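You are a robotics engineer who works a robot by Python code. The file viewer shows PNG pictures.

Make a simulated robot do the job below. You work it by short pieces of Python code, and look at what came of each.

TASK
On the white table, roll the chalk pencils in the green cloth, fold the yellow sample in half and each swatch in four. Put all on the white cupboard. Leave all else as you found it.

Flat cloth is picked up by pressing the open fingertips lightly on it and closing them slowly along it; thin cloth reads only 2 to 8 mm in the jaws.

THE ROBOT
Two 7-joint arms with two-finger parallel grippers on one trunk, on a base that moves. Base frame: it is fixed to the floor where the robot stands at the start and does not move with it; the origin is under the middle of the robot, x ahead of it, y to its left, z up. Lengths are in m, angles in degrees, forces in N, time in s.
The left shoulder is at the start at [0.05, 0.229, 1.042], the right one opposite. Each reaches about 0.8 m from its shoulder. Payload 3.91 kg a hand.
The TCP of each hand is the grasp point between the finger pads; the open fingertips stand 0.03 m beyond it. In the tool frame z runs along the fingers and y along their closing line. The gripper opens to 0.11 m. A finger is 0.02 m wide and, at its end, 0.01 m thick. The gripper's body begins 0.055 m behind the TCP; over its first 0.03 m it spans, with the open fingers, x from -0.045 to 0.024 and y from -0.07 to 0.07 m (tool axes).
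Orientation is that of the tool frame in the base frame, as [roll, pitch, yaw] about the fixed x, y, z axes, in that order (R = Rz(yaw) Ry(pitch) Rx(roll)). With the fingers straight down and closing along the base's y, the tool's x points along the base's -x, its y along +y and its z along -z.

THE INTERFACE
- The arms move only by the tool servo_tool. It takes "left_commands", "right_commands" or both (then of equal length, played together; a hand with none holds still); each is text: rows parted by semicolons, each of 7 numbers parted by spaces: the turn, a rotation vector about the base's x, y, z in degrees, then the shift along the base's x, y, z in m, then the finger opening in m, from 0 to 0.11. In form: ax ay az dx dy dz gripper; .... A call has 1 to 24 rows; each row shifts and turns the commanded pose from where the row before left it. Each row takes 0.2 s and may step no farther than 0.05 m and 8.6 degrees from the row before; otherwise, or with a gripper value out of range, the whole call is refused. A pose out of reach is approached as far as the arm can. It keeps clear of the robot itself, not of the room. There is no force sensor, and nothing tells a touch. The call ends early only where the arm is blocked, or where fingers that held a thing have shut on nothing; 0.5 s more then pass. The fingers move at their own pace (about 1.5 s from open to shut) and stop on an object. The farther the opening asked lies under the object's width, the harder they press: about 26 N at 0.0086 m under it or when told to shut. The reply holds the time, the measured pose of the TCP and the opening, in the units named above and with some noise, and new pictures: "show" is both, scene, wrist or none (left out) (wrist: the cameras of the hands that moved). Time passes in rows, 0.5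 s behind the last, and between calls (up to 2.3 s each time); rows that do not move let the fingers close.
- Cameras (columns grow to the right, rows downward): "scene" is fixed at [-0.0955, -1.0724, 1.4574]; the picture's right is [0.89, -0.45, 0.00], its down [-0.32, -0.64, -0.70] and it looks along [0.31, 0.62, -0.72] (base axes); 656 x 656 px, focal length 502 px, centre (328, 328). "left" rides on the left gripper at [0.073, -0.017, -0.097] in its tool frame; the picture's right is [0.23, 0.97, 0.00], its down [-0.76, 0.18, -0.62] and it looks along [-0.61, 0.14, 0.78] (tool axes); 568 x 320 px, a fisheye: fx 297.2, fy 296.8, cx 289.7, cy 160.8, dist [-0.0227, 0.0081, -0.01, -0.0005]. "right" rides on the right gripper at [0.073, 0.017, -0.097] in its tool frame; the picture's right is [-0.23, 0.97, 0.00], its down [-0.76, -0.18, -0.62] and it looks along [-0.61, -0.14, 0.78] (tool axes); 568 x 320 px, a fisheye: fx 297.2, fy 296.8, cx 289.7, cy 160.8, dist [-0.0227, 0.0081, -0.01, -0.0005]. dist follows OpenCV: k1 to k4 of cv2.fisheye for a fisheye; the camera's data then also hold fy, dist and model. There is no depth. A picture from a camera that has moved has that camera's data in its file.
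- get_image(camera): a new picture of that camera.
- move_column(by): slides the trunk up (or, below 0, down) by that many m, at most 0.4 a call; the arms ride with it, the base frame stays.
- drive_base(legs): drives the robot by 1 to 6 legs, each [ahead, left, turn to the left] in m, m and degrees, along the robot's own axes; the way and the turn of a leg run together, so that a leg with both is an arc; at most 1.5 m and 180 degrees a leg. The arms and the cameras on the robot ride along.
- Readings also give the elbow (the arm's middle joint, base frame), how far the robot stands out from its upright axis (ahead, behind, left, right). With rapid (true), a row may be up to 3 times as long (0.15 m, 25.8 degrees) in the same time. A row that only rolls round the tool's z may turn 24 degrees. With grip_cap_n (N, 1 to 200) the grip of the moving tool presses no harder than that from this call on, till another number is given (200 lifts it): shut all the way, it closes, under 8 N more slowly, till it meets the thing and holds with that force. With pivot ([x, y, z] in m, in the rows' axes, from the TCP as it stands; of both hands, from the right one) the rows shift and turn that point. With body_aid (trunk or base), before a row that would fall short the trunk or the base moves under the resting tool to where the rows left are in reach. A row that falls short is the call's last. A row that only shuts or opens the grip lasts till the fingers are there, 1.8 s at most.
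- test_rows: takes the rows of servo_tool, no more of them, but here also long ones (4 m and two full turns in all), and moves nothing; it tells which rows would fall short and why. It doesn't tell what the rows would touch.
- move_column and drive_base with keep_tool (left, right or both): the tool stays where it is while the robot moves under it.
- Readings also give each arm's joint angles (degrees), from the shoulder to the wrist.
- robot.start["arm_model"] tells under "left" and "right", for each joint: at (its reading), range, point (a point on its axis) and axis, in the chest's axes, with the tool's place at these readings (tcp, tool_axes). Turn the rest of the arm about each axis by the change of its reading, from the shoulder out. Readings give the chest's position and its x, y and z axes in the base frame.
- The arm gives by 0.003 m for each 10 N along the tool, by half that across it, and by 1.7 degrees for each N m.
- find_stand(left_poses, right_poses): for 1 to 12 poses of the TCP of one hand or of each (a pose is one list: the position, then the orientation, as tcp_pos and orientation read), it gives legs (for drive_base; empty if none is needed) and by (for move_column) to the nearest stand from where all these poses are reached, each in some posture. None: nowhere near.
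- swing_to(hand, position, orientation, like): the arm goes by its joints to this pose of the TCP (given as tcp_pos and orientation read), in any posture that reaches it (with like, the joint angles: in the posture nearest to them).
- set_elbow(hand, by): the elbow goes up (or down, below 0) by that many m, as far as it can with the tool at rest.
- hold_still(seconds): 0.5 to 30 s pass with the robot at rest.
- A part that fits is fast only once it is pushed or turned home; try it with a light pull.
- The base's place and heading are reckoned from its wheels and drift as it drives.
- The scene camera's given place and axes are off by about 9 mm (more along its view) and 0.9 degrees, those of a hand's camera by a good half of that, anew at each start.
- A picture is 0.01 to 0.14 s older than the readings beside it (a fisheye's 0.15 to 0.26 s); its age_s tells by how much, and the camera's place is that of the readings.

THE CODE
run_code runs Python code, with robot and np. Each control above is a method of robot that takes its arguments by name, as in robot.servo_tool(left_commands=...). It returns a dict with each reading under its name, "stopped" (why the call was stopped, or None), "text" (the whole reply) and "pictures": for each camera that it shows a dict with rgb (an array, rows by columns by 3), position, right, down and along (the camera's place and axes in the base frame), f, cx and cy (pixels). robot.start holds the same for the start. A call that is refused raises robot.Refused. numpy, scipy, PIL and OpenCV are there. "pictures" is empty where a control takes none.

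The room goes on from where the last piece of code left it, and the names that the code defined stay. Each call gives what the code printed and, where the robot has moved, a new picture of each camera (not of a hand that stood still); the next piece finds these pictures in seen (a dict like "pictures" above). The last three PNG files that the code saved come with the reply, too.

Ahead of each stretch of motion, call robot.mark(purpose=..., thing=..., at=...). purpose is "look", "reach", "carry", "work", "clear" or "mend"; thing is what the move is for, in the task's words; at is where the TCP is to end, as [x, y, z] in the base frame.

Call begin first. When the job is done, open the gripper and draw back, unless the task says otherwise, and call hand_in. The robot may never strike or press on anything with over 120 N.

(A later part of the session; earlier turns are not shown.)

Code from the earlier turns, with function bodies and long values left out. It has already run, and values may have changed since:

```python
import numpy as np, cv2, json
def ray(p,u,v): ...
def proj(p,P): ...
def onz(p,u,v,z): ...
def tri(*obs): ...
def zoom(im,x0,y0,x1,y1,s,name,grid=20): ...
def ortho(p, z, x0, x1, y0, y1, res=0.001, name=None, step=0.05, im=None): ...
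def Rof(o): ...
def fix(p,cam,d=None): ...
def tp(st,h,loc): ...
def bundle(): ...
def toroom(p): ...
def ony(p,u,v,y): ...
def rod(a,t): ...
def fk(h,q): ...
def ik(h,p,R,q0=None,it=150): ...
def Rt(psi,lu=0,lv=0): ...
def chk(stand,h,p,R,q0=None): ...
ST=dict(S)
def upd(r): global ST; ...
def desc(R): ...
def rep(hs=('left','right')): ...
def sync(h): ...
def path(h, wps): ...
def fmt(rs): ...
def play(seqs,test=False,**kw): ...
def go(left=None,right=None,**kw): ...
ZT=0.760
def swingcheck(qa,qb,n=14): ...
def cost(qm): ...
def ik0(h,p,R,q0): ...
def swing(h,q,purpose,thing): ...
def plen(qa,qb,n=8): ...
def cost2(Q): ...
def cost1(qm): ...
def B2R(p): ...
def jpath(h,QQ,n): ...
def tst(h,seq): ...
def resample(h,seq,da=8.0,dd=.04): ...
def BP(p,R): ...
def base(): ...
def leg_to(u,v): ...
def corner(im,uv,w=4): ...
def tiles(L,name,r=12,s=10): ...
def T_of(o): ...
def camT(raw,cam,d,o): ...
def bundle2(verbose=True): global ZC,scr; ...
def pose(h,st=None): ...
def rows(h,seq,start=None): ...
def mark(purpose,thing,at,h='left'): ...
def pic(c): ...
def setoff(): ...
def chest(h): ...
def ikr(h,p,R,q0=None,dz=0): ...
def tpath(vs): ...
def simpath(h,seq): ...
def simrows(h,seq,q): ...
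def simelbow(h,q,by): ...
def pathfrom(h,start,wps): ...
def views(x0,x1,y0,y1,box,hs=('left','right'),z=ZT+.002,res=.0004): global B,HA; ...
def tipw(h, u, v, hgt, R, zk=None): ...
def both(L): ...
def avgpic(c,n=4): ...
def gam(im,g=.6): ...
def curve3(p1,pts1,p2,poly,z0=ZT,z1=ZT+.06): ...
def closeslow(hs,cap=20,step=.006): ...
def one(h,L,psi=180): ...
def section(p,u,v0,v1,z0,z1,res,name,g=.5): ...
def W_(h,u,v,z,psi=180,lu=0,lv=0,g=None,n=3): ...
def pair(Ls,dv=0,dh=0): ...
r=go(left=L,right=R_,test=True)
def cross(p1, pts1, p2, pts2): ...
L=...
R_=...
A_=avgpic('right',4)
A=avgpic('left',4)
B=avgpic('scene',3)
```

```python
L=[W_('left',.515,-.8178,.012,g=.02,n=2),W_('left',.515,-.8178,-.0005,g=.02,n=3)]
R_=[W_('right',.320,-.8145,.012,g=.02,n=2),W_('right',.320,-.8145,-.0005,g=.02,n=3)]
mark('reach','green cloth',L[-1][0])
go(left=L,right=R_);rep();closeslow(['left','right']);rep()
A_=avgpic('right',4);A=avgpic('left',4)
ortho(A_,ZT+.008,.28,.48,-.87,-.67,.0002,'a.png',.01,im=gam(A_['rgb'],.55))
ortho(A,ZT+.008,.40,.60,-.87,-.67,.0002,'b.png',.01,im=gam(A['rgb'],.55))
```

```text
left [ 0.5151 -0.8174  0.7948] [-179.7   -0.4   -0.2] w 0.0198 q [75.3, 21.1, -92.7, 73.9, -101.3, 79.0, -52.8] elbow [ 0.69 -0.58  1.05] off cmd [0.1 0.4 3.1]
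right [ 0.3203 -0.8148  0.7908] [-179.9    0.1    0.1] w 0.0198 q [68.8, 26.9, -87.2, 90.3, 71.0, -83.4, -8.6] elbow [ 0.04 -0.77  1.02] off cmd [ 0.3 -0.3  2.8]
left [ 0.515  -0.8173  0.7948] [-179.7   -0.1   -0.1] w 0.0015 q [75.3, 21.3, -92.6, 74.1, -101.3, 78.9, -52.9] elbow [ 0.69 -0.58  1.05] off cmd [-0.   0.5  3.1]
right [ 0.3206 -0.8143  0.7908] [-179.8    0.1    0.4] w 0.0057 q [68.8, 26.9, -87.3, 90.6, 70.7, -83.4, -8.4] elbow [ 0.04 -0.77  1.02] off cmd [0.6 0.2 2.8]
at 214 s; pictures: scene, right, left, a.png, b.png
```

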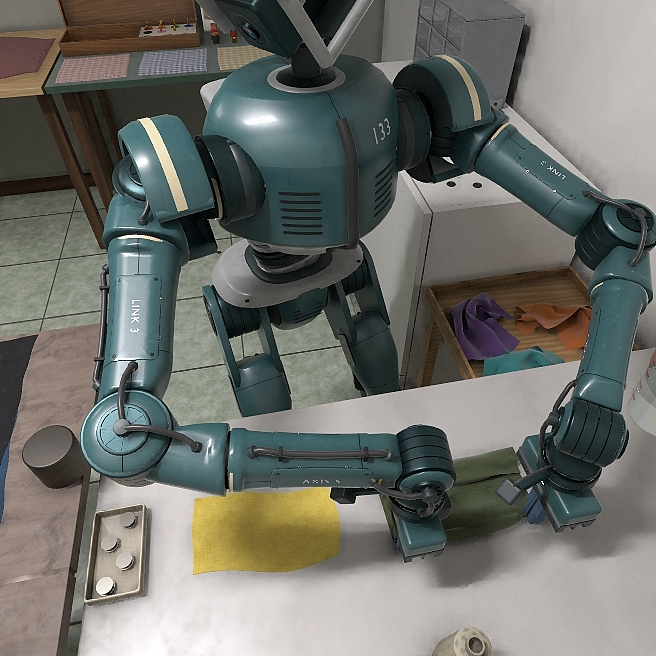

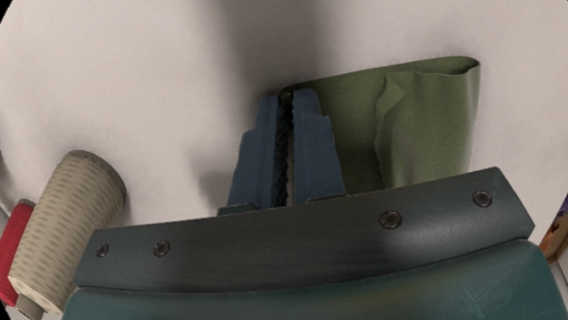

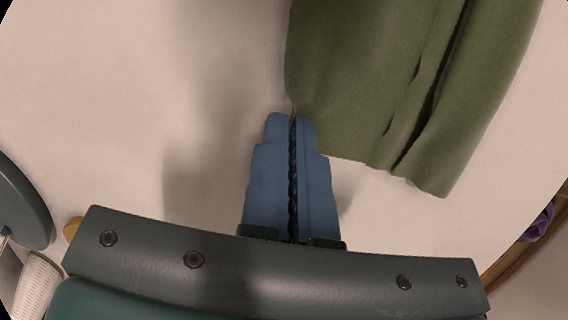

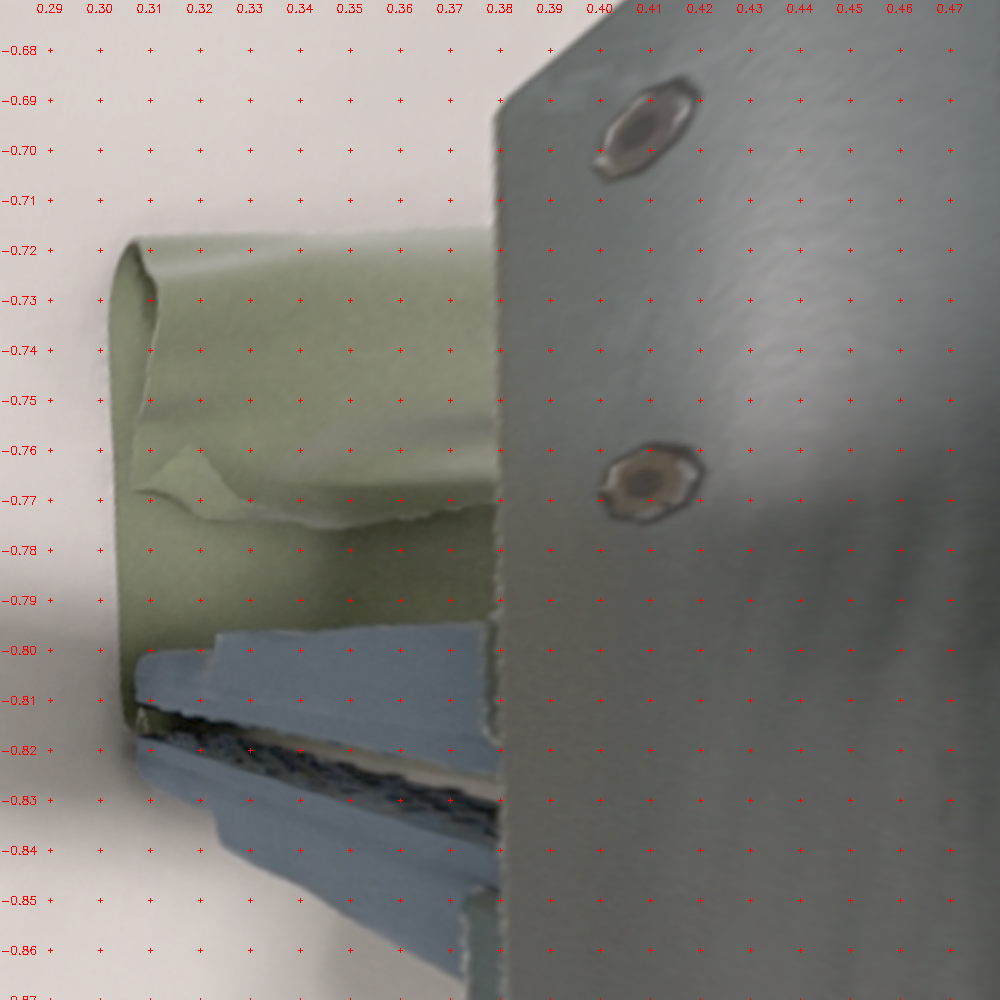

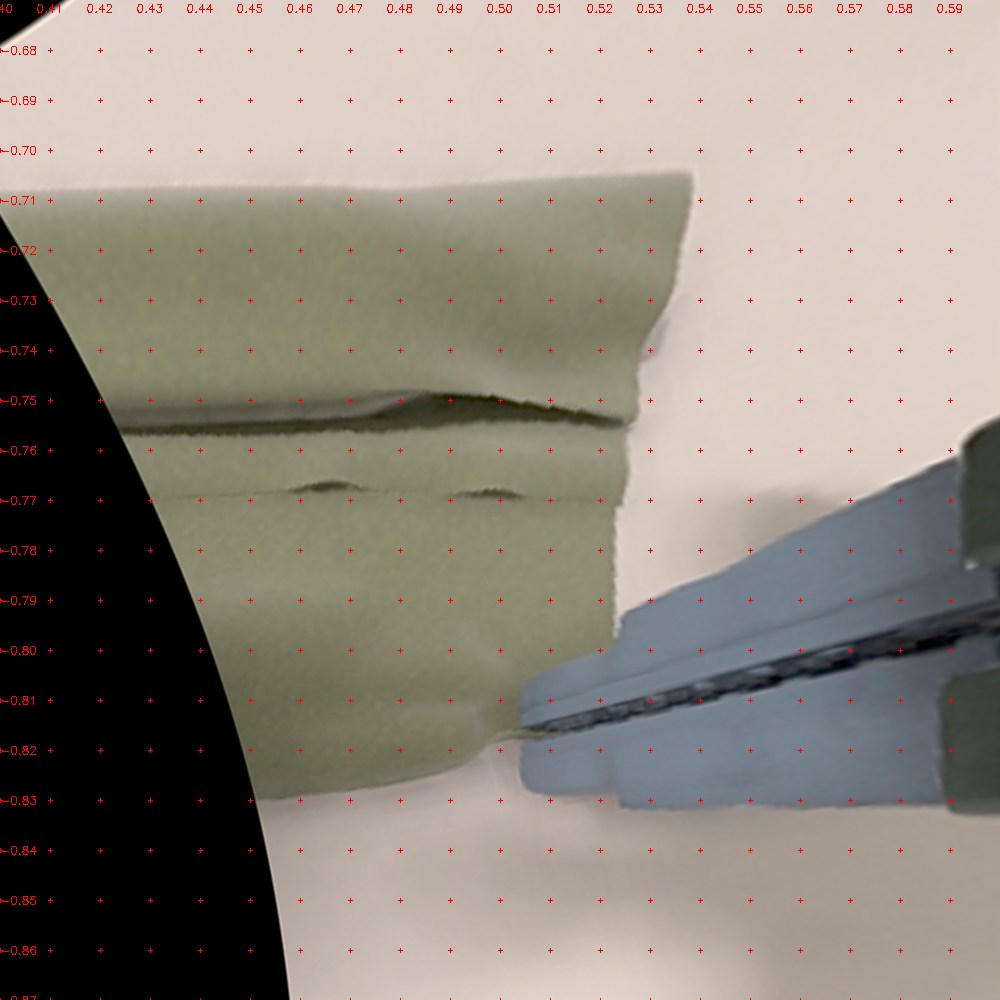

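```python
def invol(w,Lf,R=.0095,angs=(20,50,80,110,140,165,185,205,225)):
    # w: v of the front pencil; tail leaves forward (-v) and is swung up and back
    C=[np.array([w,.008]),np.array([w+.006,.0182]),np.array([w+.0236,.008])];sw=[120,210];out=[]
    for a in angs:
        k=sum(a>s for s in sw);used=np.radians(a)*R+sum(np.linalg.norm(C[i+1]-C[i]) for i in range(k))
        r=np.radians(a);d=np.array([-np.cos(r),np.sin(r)]);nrm=np.array([-np.sin(r),-np.cos(r)])
        out.append((a,*(C[k]+R*nrm+max(Lf-used,0)*d),Lf-used))
    return np.array(out)
print(np.round(invol(-.739,.078),4));print(np.round(invol(-.747,.067),4))
```

```text
[[ 20.      -0.8124   0.0246   0.0747]
 [ 50.      -0.7911   0.0553   0.0697]
 [ 80.      -0.7596   0.0701   0.0647]
 [110.      -0.7275   0.0674   0.0598]
 [140.      -0.7062   0.0531   0.043 ]
 [165.      -0.698    0.0374   0.0388]
 [185.      -0.6968   0.0246   0.0355]
 [205.      -0.6998   0.0132   0.0322]
 [225.      -0.7027   0.0087   0.0085]]
[[ 20.      -0.8101   0.0209   0.0637]
 [ 50.      -0.792    0.0469   0.0587]
 [ 80.      -0.7657   0.0593   0.0537]
 [110.      -0.7392   0.0571   0.0488]
 [140.      -0.7226   0.046    0.032 ]
 [165.      -0.7166   0.0346   0.0278]
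 [185.      -0.7158   0.0255   0.0245]
 [205.      -0.7178   0.0179   0.0212]
 [225.      -0.7167   0.0147  -0.0025]]
at 214 s; pictures: none, as the robot has not moved
```

```python
LL=invol(-.739,.079)[:8];RR=invol(-.747,.068)[:8]
lv=[0,0,4,9,14,18,21,24];ns=[2,3,3,3,2,2,1,1]
L=[W_('left',.515,x[1],x[2],lv=l,n=n) for x,l,n in zip(LL,lv,ns)]+[W_('left',.515,-.698,.008,lv=25,n=2)]
R_=[W_('right',.320,x[1],x[2],lv=l,n=n) for x,l,n in zip(RR,lv,ns)]+[W_('right',.320,-.713,.009,lv=25,n=2)]
r=go(left=L,right=R_,test=True)
if 'every row' in r['text']:
    mark('work','green cloth',L[-1][0])
    go(left=L,right=R_);rep()
A_=avgpic('right',4);A=avgpic('left',4);B=avgpic('scene',3)
zoom(gam(A_['rgb'],.5),150,30,410,230,4,'a.png',10)
zoom(gam(A['rgb'],.5),150,0,410,180,4,'b.png',10)
zoom(gam(B['rgb'],.6),360,410,560,560,6,'c.png',10)
```

```text
every row is in reach
left [ 0.5161 -0.684   0.7983] [-179.7   -0.    25.1] w 0.0015 q [68.4, 48.1, -99.2, 124.9, -140.8, 68.4, -19.3] elbow [ 0.78 -0.47  1.04] off cmd [1.1 1.3 0.9]
right [ 0.3198 -0.7006  0.7961] [-180.     0.2   25. ] w 0.0057 q [67.6, 22.4, -101.6, 120.4, 40.0, -96.5, 29.0] elbow [ 0.06 -0.76  1.01] off cmd [-0.2 -0.3  1.4]
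at 218 s; pictures: scene, right, left, a.png, b.png, c.png
```

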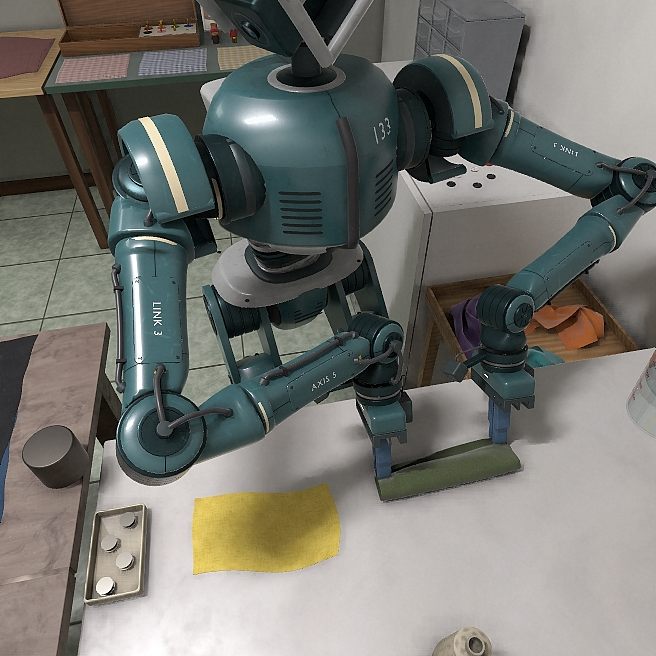

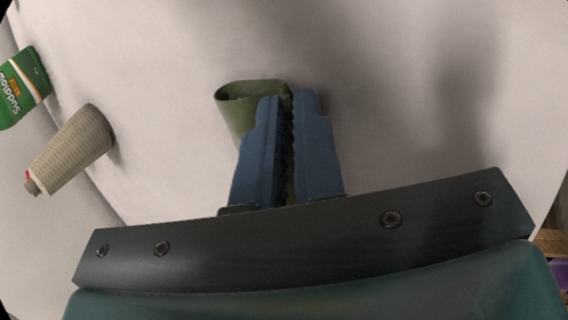

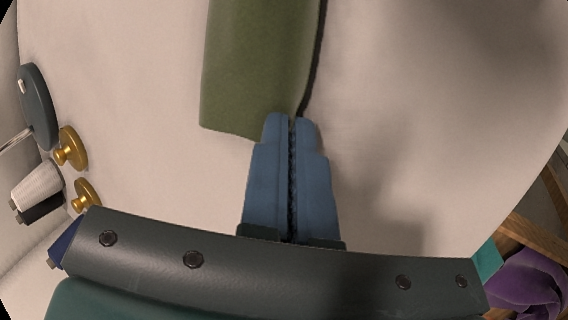

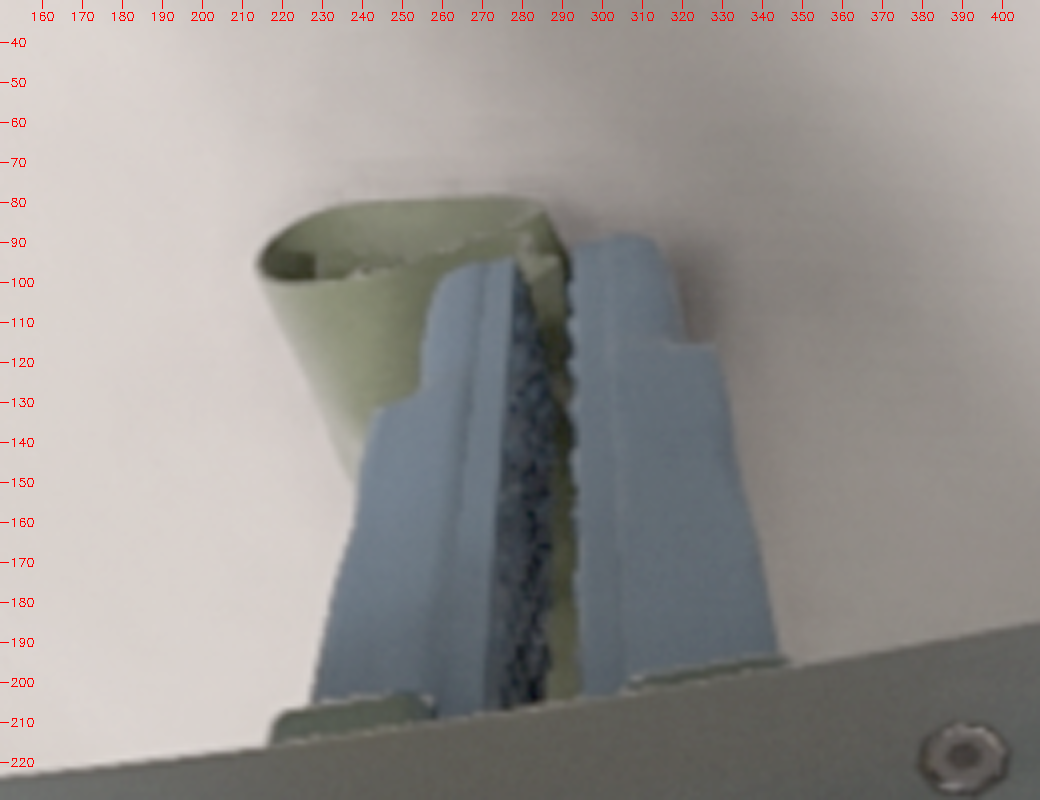

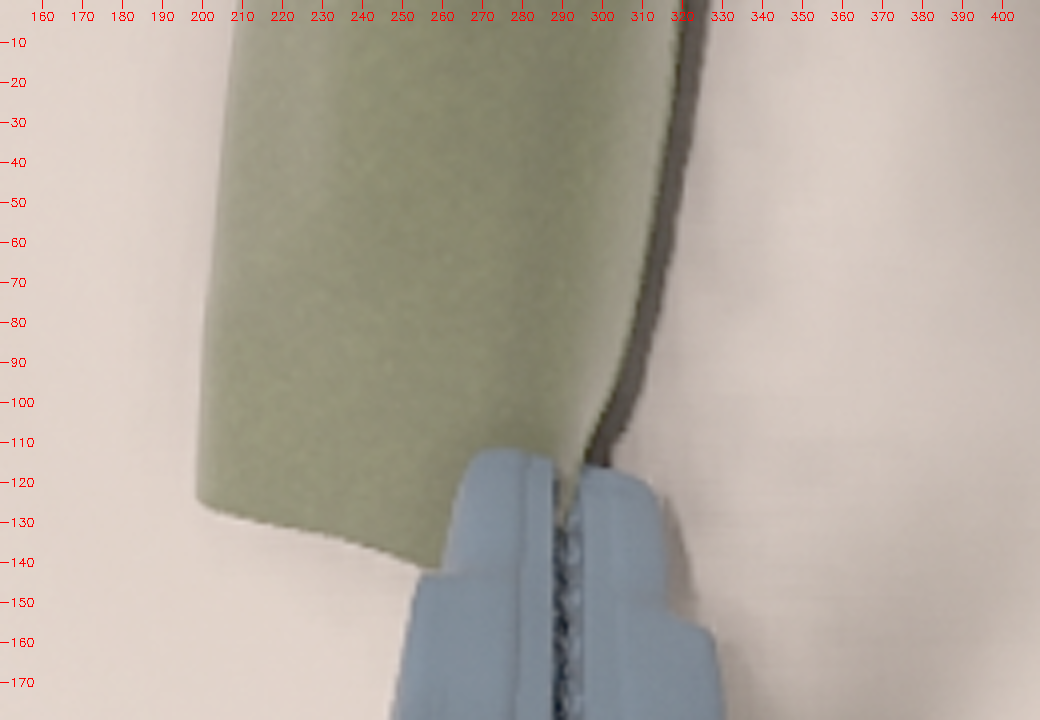

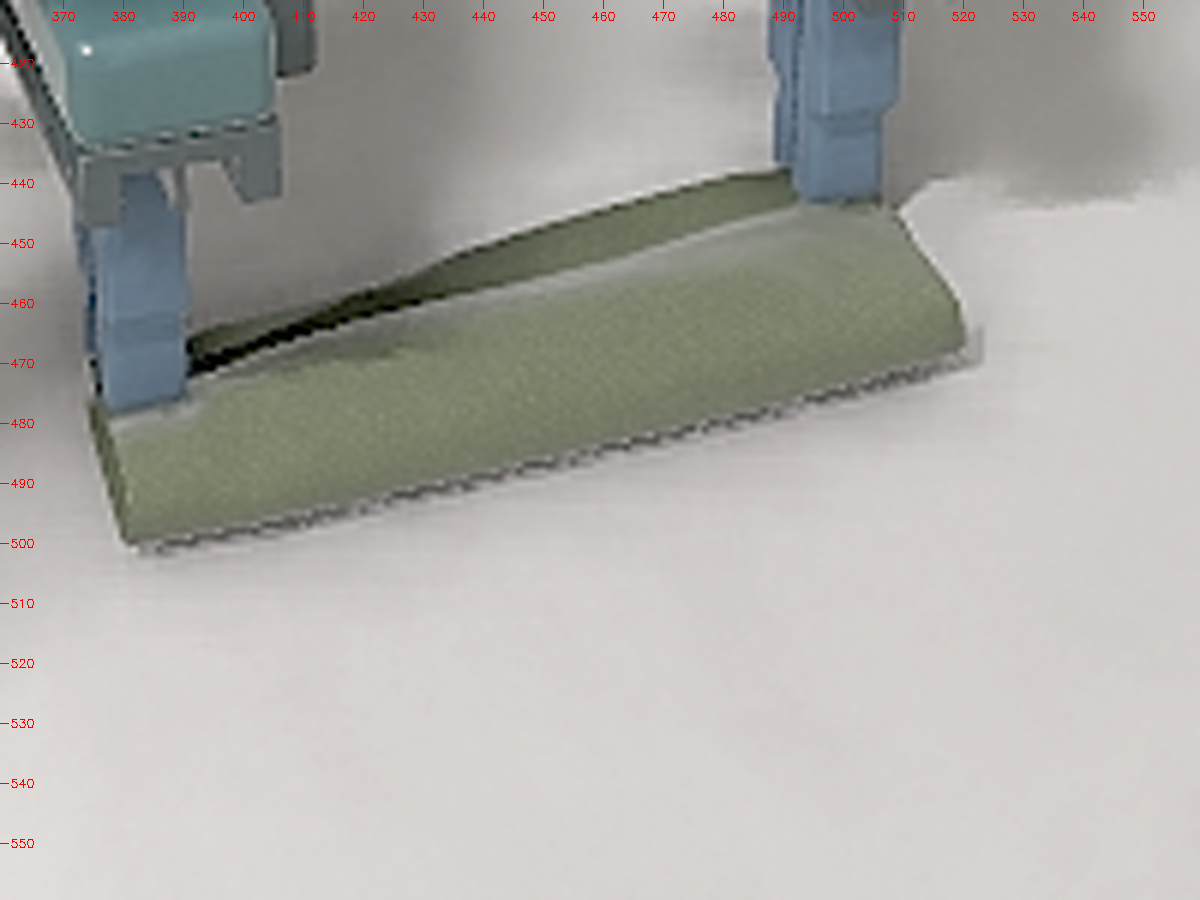

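```python
L=one('left',[(.515,-.697,.009,0,18,.014,2),(.515,-.694,.006,0,5,.014,2),(.515,-.680,.004,0,0,.014,3),(.516,-.682,.035,0,0,.03,3),(.517,-.718,.05,0,0,.066,4)])
R_=one('right',[(.320,-.712,.010,0,18,.016,2),(.320,-.709,.006,0,5,.016,2),(.320,-.695,.004,0,0,.016,3),(.319,-.697,.035,0,0,.03,3),(.317,-.732,.05,0,0,.066,4)])
mark('work','green cloth',L[2][0])
go(left=L,right=R_);rep()
A_=avgpic('right',4);A=avgpic('left',4);B=avgpic('scene',3)
ortho(A_,ZT+.01,.28,.48,-.80,-.65,.0002,'a.png',.01,im=gam(A_['rgb'],.55))
ortho(A,ZT+.01,.40,.60,-.80,-.65,.0002,'b.png',.01,im=gam(A['rgb'],.55))
zoom(gam(B['rgb'],.6),360,410,560,530,6,'c.png',10)
```

```text
left [ 0.5176 -0.7172  0.8436] [-179.8   -0.1   -0. ] w 0.0657 q [79.5, 37.0, -93.6, 105.3, -100.9, 82.7, -37.9] elbow [ 0.75 -0.53  1.07] off cmd [0.6 0.8 1.4]
right [ 0.3169 -0.7324  0.8398] [-179.9    0.3    0.3] w 0.0657 q [70.6, 29.2, -86.2, 110.4, 71.9, -90.8, 7.9] elbow [ 0.03 -0.77  1.03] off cmd [-0.1 -0.4  1.3]
at 222 s; pictures: scene, right, left, a.png, b.png, c.png
```

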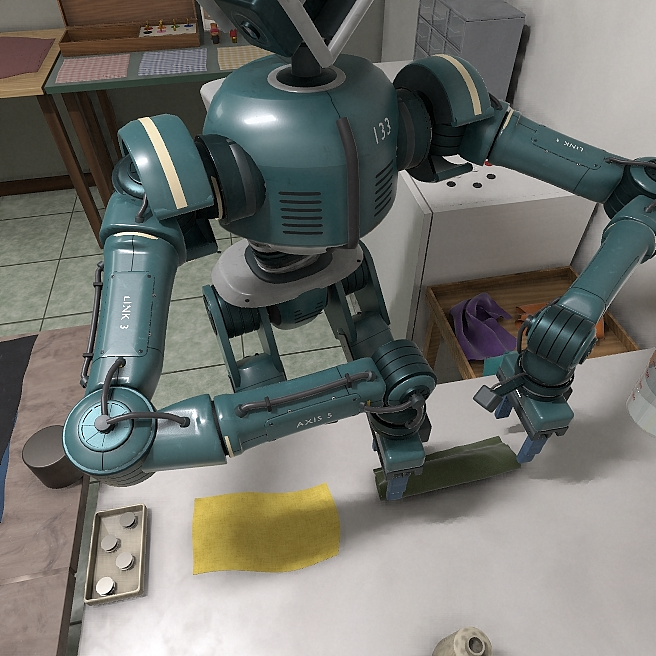

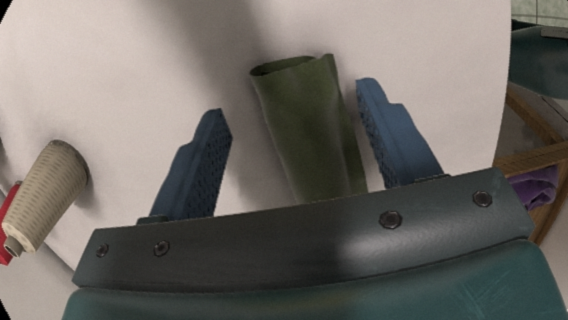

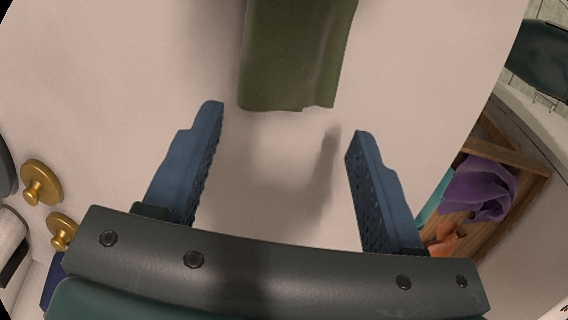

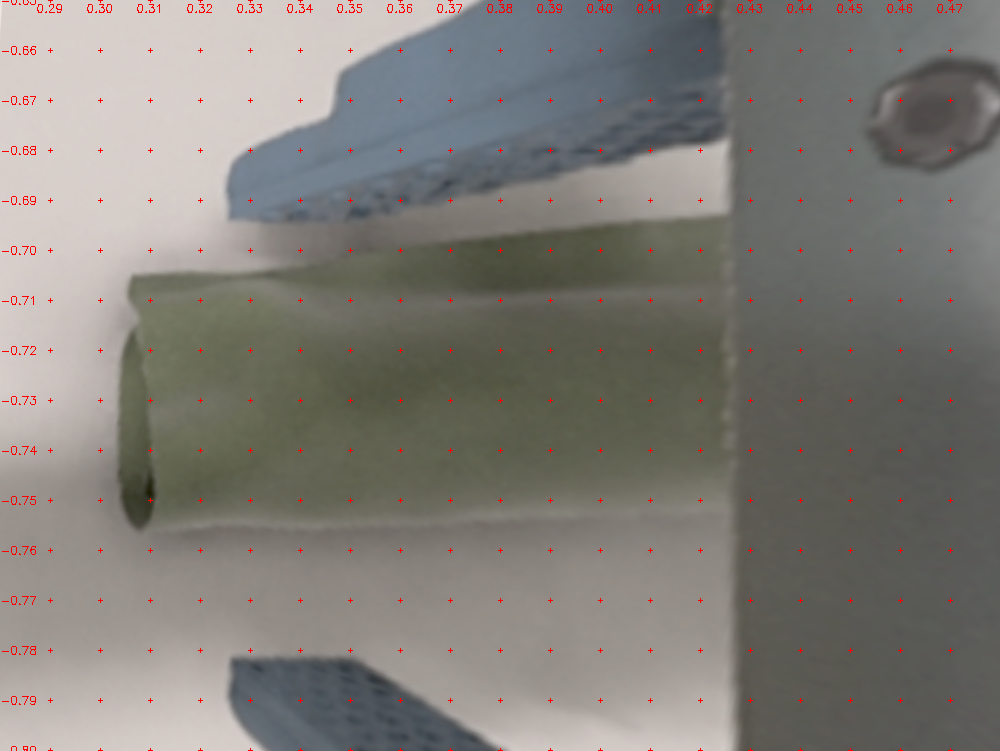

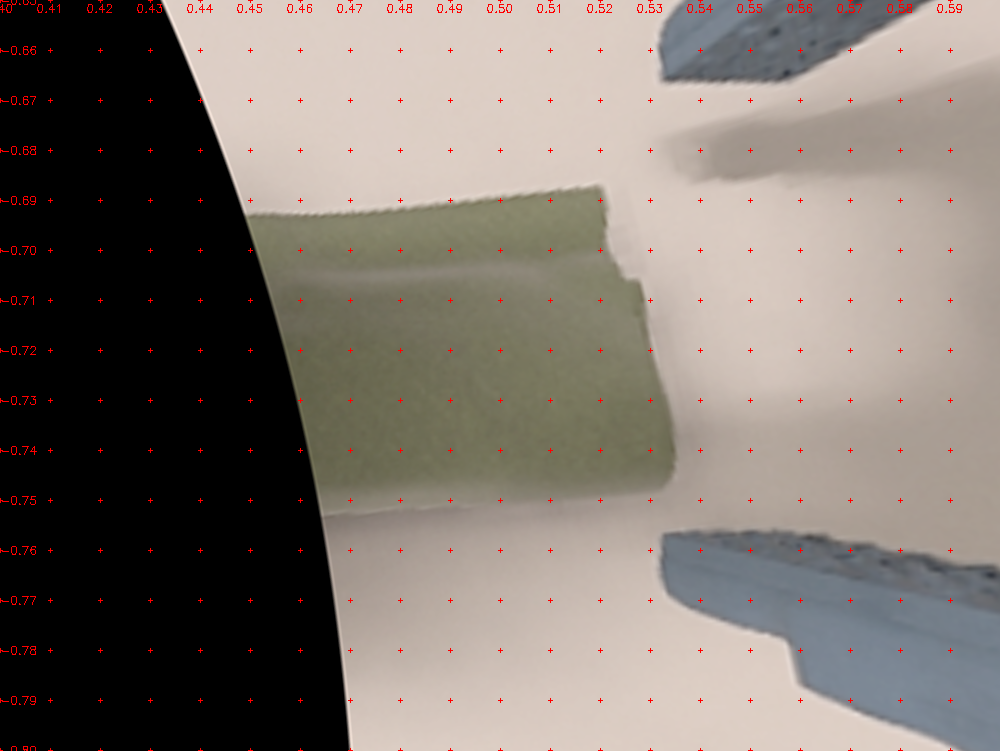

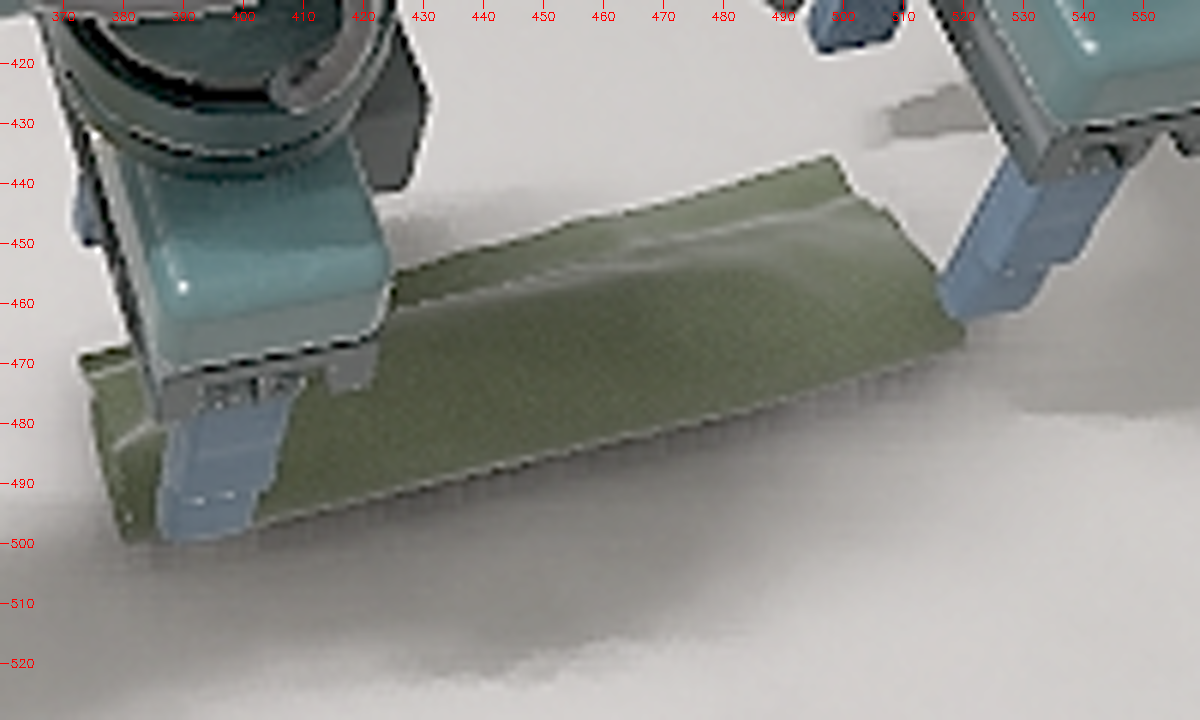

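```python
L=[W_('left',.514,-.727,.025,g=.06,n=2),W_('left',.514,-.727,.005,g=.06,n=3)]
R_=[W_('right',.319,-.734,.025,g=.06,n=2),W_('right',.319,-.734,.005,g=.06,n=3)]
mark('reach','rolled green cloth',L[-1][0])
go(left=L,right=R_);closeslow(['left','right'],cap=15,step=.007);rep()
A_=avgpic('right',4);A=avgpic('left',4);B=avgpic('scene',3)
zoom(gam(A_['rgb'],.5),150,30,410,230,4,'a.png',10)
zoom(gam(A['rgb'],.5),150,0,410,180,4,'b.png',10)
zoom(gam(B['rgb'],.6),360,410,560,530,6,'c.png',10)
```

```text
left [ 0.5143 -0.7263  0.7987] [-179.8    0.    -0. ] w 0.0065 q [75.2, 34.3, -95.8, 100.0, -104.7, 78.5, -39.4] elbow [ 0.74 -0.54  1.05] off cmd [0.3 0.7 1.5]
right [ 0.3194 -0.7339  0.7949] [-179.9    0.2    0.3] w 0.0061 q [67.5, 28.2, -90.1, 106.6, 67.6, -85.7, 6.6] elbow [ 0.03 -0.76  1.02] off cmd [0.4 0.1 1.4]
at 226 s; pictures: scene, right, left, a.png, b.png, c.png
```

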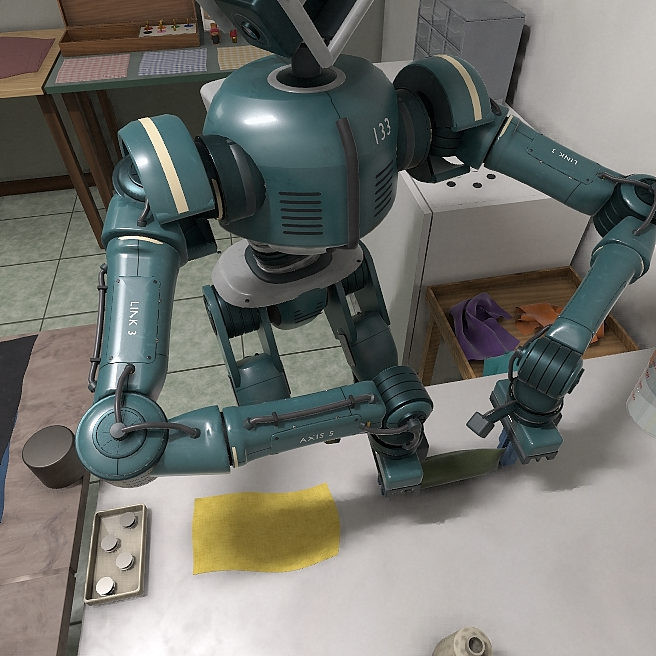

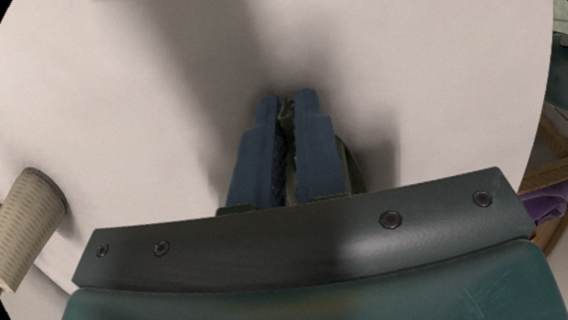

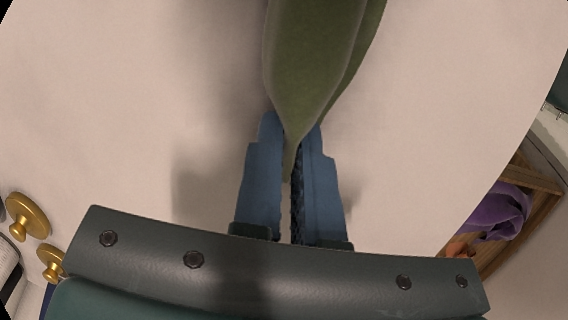

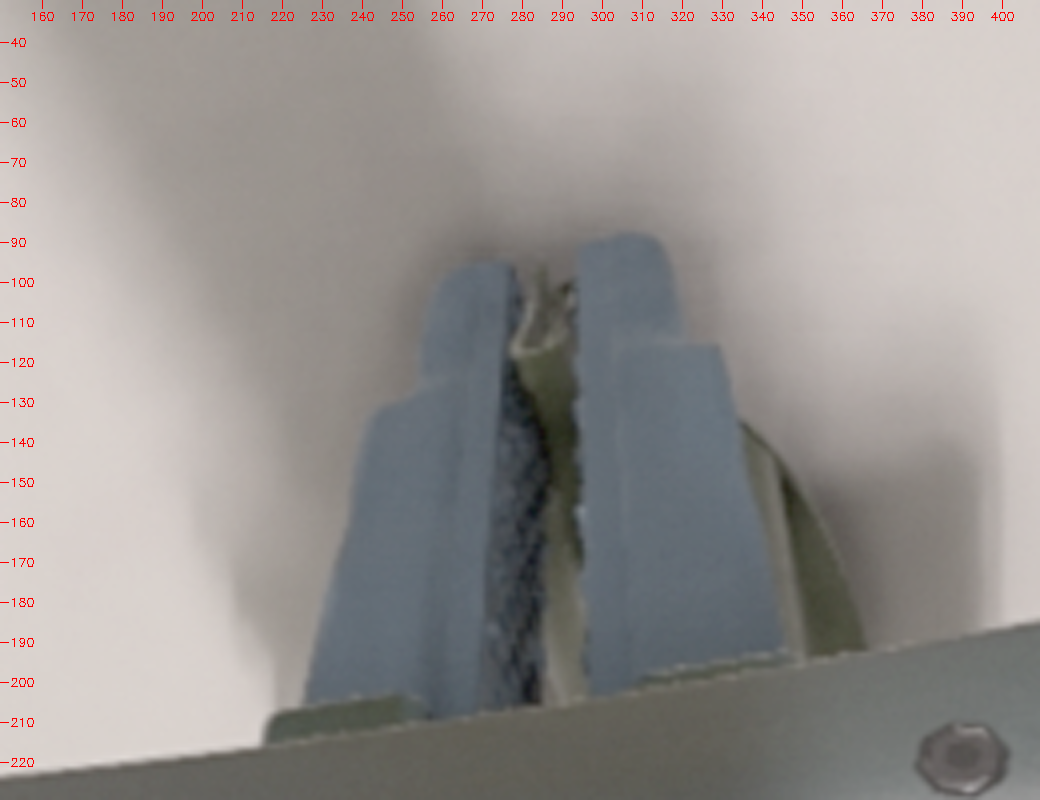

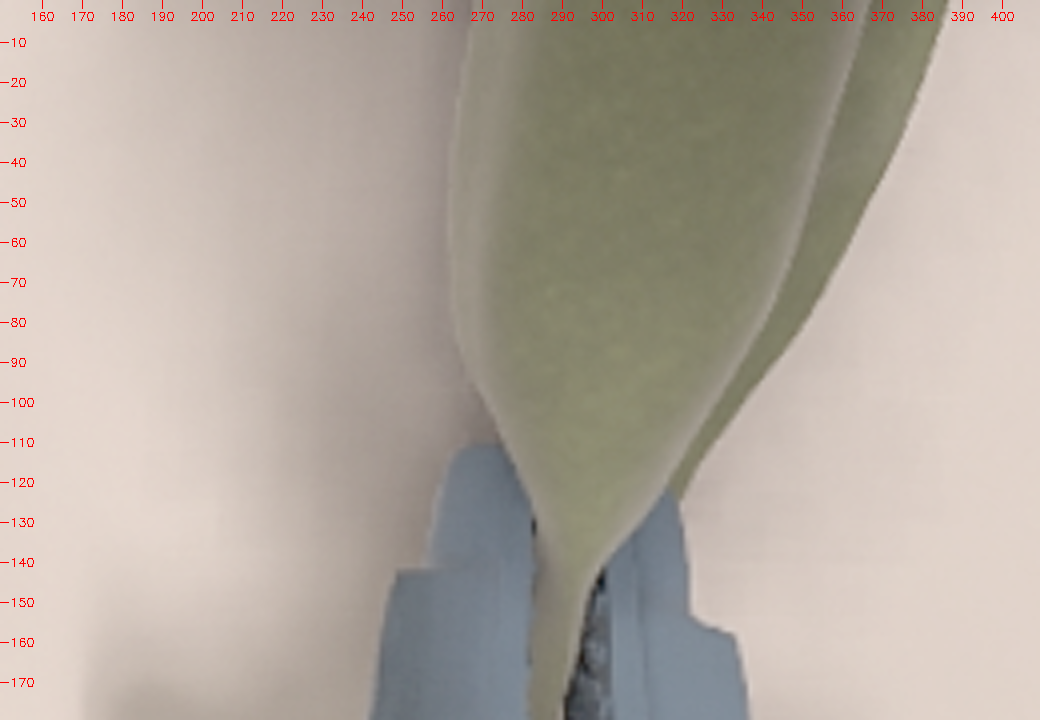

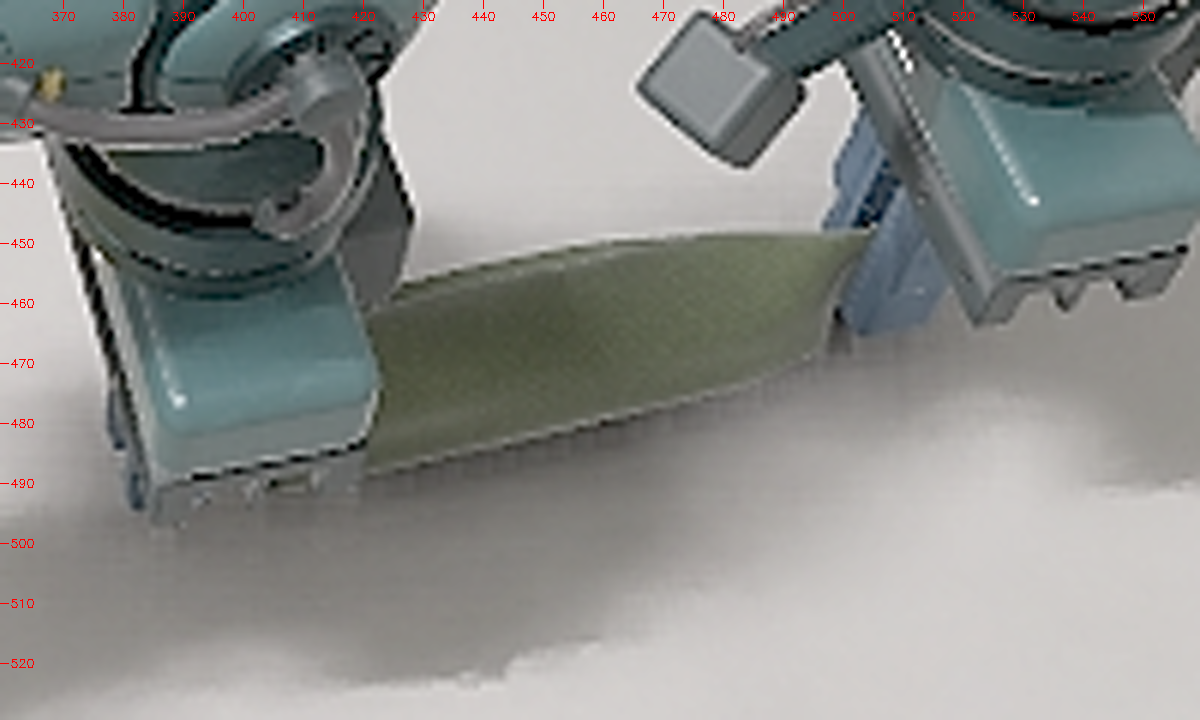

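```python
L=one('left',[(.5145,-.730,.028,0,0,None,4),(.555,-.80,.036,0,4,None,4),(.5945,-.872,.028,0,8,None,4),(.5945,-.875,.006,0,8,None,4)])
R_=one('right',[(.3185,-.737,.028,0,0,None,4),(.359,-.804,.036,0,4,None,4),(.3985,-.872,.028,0,8,None,4),(.3985,-.875,.006,0,8,None,4)])
r=go(left=L,right=R_,test=True)
if 'every row' in r['text']:
    mark('carry','rolled green cloth',L[-1][0])
    go(left=L,right=R_);rep()
A_=avgpic('right',4);A=avgpic('left',4);B=avgpic('scene',3)
zoom(gam(A_['rgb'],.5),150,30,410,230,4,'a.png',10)
zoom(gam(A['rgb'],.5),150,0,410,180,4,'b.png',10)
```

```text
every row is in reach
left [ 0.5953 -0.8703  0.7992] [-180.    -0.2    8.2] w 0.0042 q [76.4, 23.8, -92.0, 62.2, -101.1, 70.1, -66.8] elbow [ 0.7  -0.58  1.05] off cmd [0.8 0.5 1.3]
right [ 0.3988 -0.8711  0.7952] [180.    0.2   8.2] w 0.0057 q [72.4, 11.0, -88.9, 68.7, 66.5, -80.0, -12.7] elbow [ 0.13 -0.77  1.03] off cmd [ 0.3 -0.3  1. ]
at 230 s; pictures: scene, right, left, a.png, b.png
```

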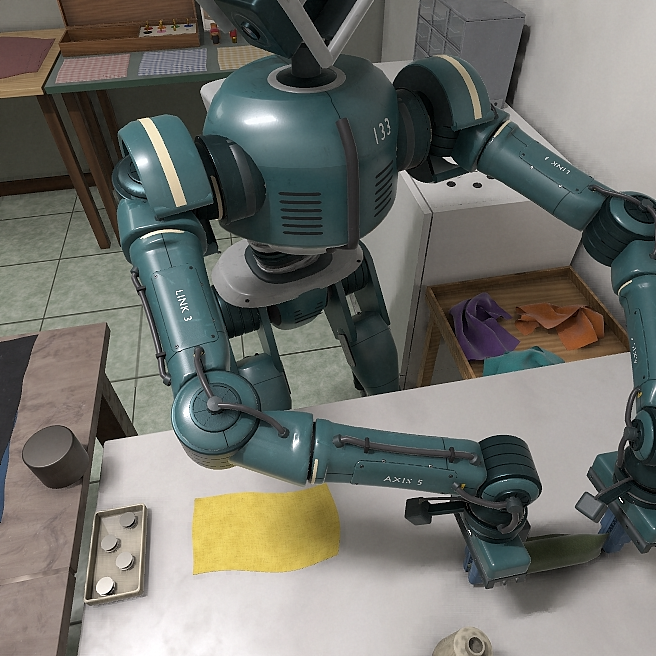

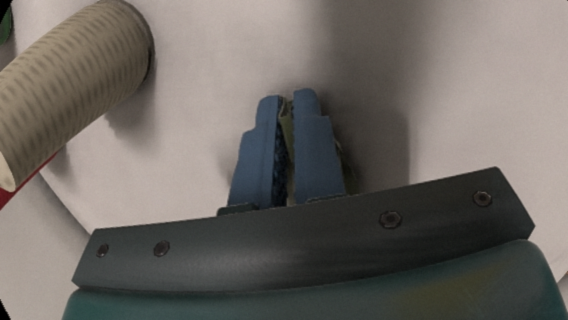

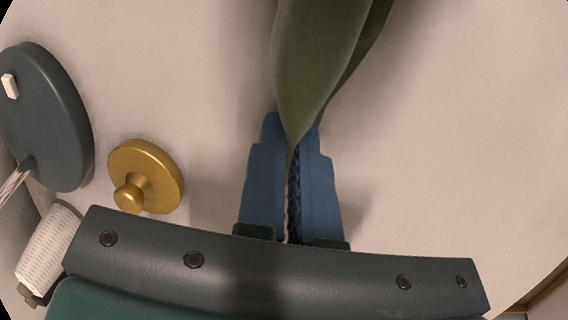

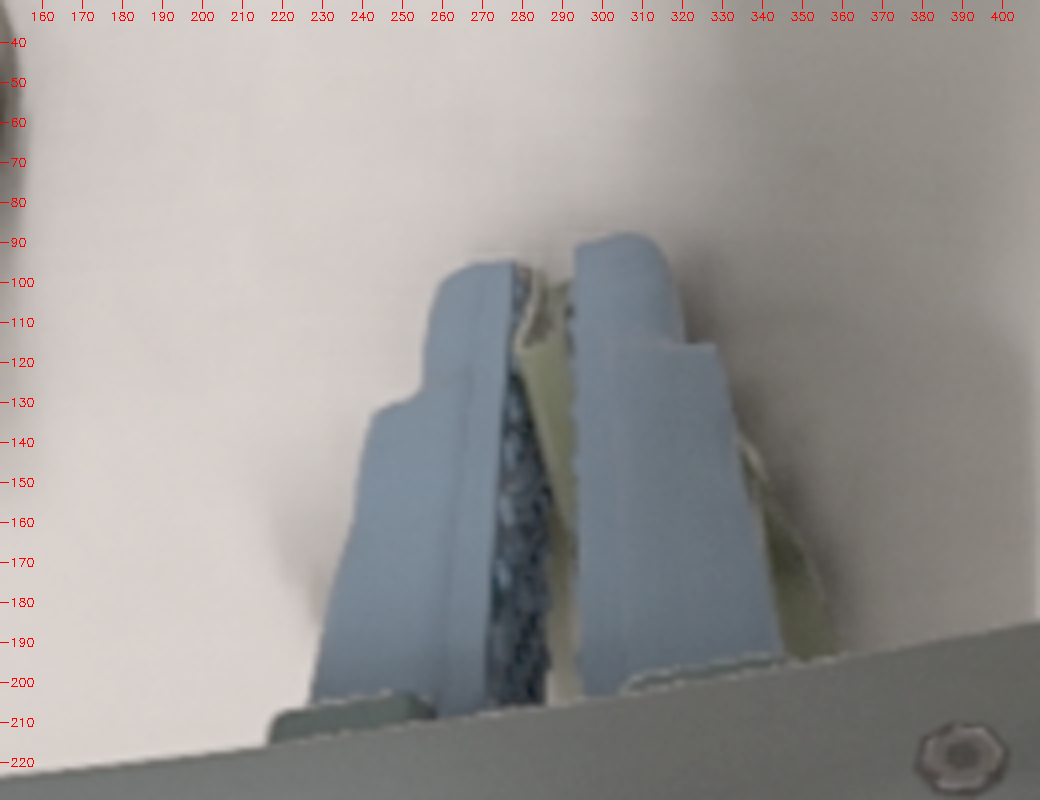

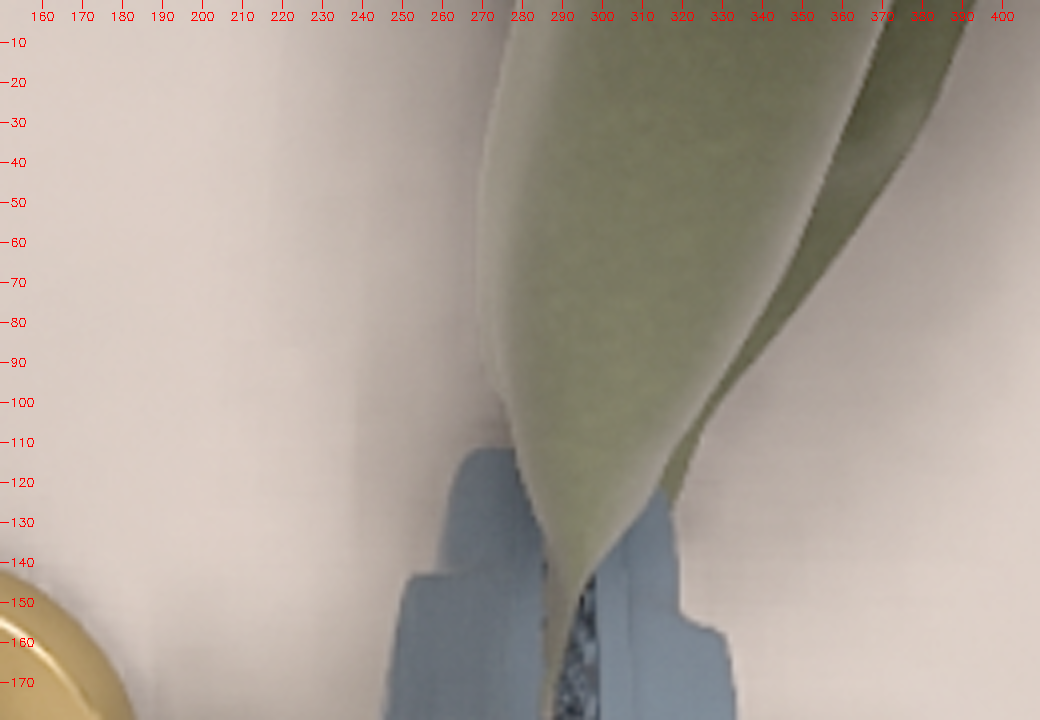

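```python
ortho(B,ZT+.001,-.12,.32,-.92,-.60,.0004,'a.png',.02)
def blob(p,z,u0,u1,v0,v1,test,res=.0005):
    o=ortho(p,z,u0,u1,v0,v1,res);m=test(o.astype(float)).astype(np.uint8)
    m=cv2.morphologyEx(m,cv2.MORPH_OPEN,np.ones((3,3),np.uint8))
    c=max(cv2.findContours(m,cv2.RETR_EXTERNAL,cv2.CHAIN_APPROX_NONE)[0],key=cv2.contourArea)[:,0]
    return np.stack([u0+c[:,0]*res,v1-c[:,1]*res],1),cv2.contourArea(c)*res*res
yel=lambda o:(o[...,0]>1.6*o[...,2])&(o[...,1]>1.45*o[...,2])&(o[...,0]<1.35*o[...,1])
c,a=blob(B,ZT+.001,-.01,.32,-.9,-.62,yel);print(a)
for d in[(1,1),(1,-1),(-1,-1),(-1,1)]:print(d,c[np.argmax(c@d)])
```

```text
0.021886625000000003
(1, 1) [ 0.2365 -0.713 ]
(1, -1) [ 0.232  -0.8165]
(-1, -1) [ 0.039 -0.805]
(-1, 1) [ 0.0425 -0.699 ]
at 230 s; pictures: a.png
```

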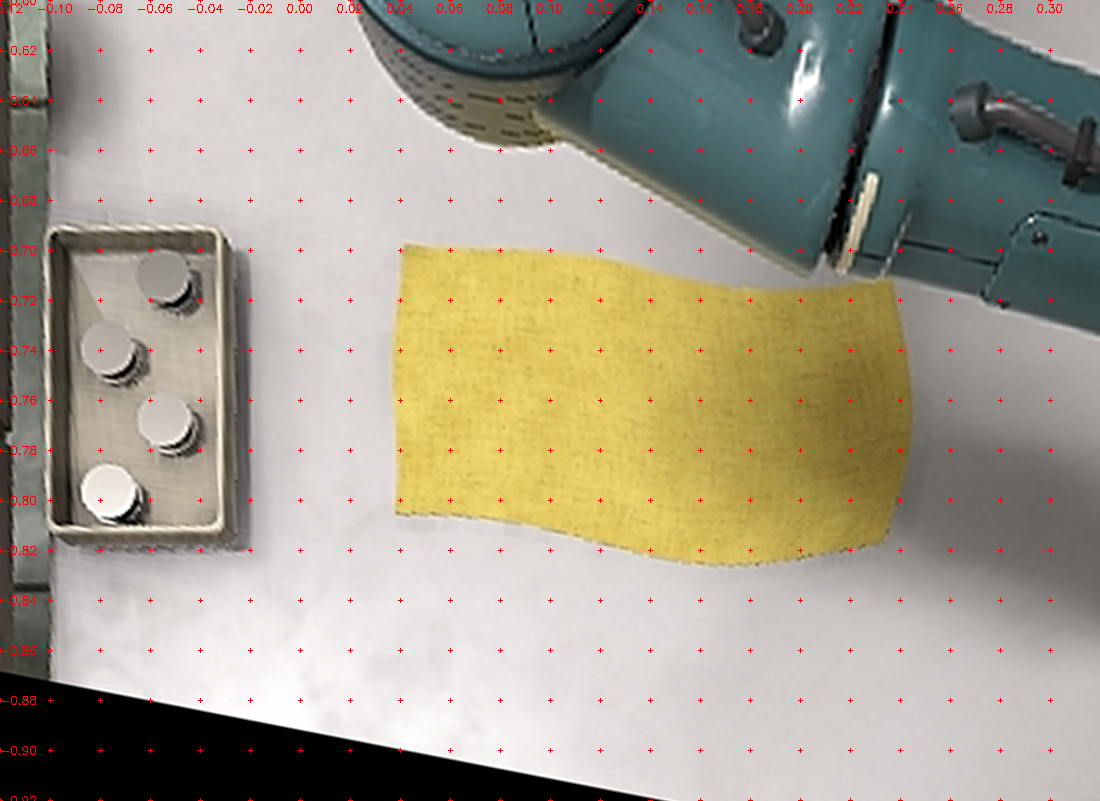

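```python
def simrep(h,w,k=4):
    S=simrows(h,path(h,w),np.array(ST[h+'_joint angles']))
    for q,e,el in S[::k]+[S[-1]]: print(h,np.round(q),np.round(e,4),np.round(el,2))
L=one('left',[(.5945,-.875,.006,0,8,.03,1),(.5945,-.872,.03,0,8,.035,2),(.597,-.85,.07,0,6,.035,2),(.605,-.66,.10,0,0,.03,6),(.64,-.52,.09,0,0,.03,5),(.70,-.44,.06,0,0,.03,5)])
R_=one('right',[(.3985,-.875,.006,0,8,.03,1),(.3985,-.872,.03,0,8,.035,2),(.394,-.85,.07,0,6,.035,2)])+[W_('right',.31,-.79,.07,psi=228,g=.028,n=7),W_('right',.242,-.764,.04,psi=268,g=.024,n=6)]
go(left=L,right=R_,test=True);simrep('left',L);simrep('right',R_)
```

```text
every row is in reach
left [  76.   23.  -92.   62. -101.   70.  -67.] 0.0 [ 0.69 -0.57  1.05]
left [ 82.  29. -90.  73. -98.  78. -63.] 0.0 [ 0.71 -0.55  1.08]
left [ 84.  47. -91. 103. -96.  85. -51.] 0.0 [ 0.77 -0.48  1.1 ]
left [ 83.  68. -92. 129. -97.  85. -46.] 0.0 [ 0.81 -0.37  1.11]
left [  80.   92.  -95.  142. -102.   81.  -56.] 0.0 [ 0.8  -0.24  1.12]
left [  76.  108. -100.  141. -105.   72.  -73.] 0.0 [ 0.76 -0.16  1.14]
left [  76.  108. -100.  141. -105.   72.  -73.] 0.0 [ 0.76 -0.16  1.14]
right [ 72.  11. -89.  69.  67. -80. -13.] 0.0 [ 0.12 -0.75  1.03]
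right [ 77.  14. -85.  79.  72. -88.  -8.] 0.0 [ 0.1  -0.76  1.06]
right [ 77.  23. -87.  93.  75. -88. -31.] 0.0 [ 0.05 -0.76  1.06]
right [ 77.  33. -88. 105.  78. -87. -56.] 0.0 [-0.   -0.76  1.06]
right [ 75.  43. -92. 114.  75. -83. -82.] 0.0 [-0.05 -0.74  1.06]
right [ 75.  44. -93. 114.  75. -82. -89.] 0.0 [-0.05 -0.74  1.06]
at 230 s; pictures: scene
```

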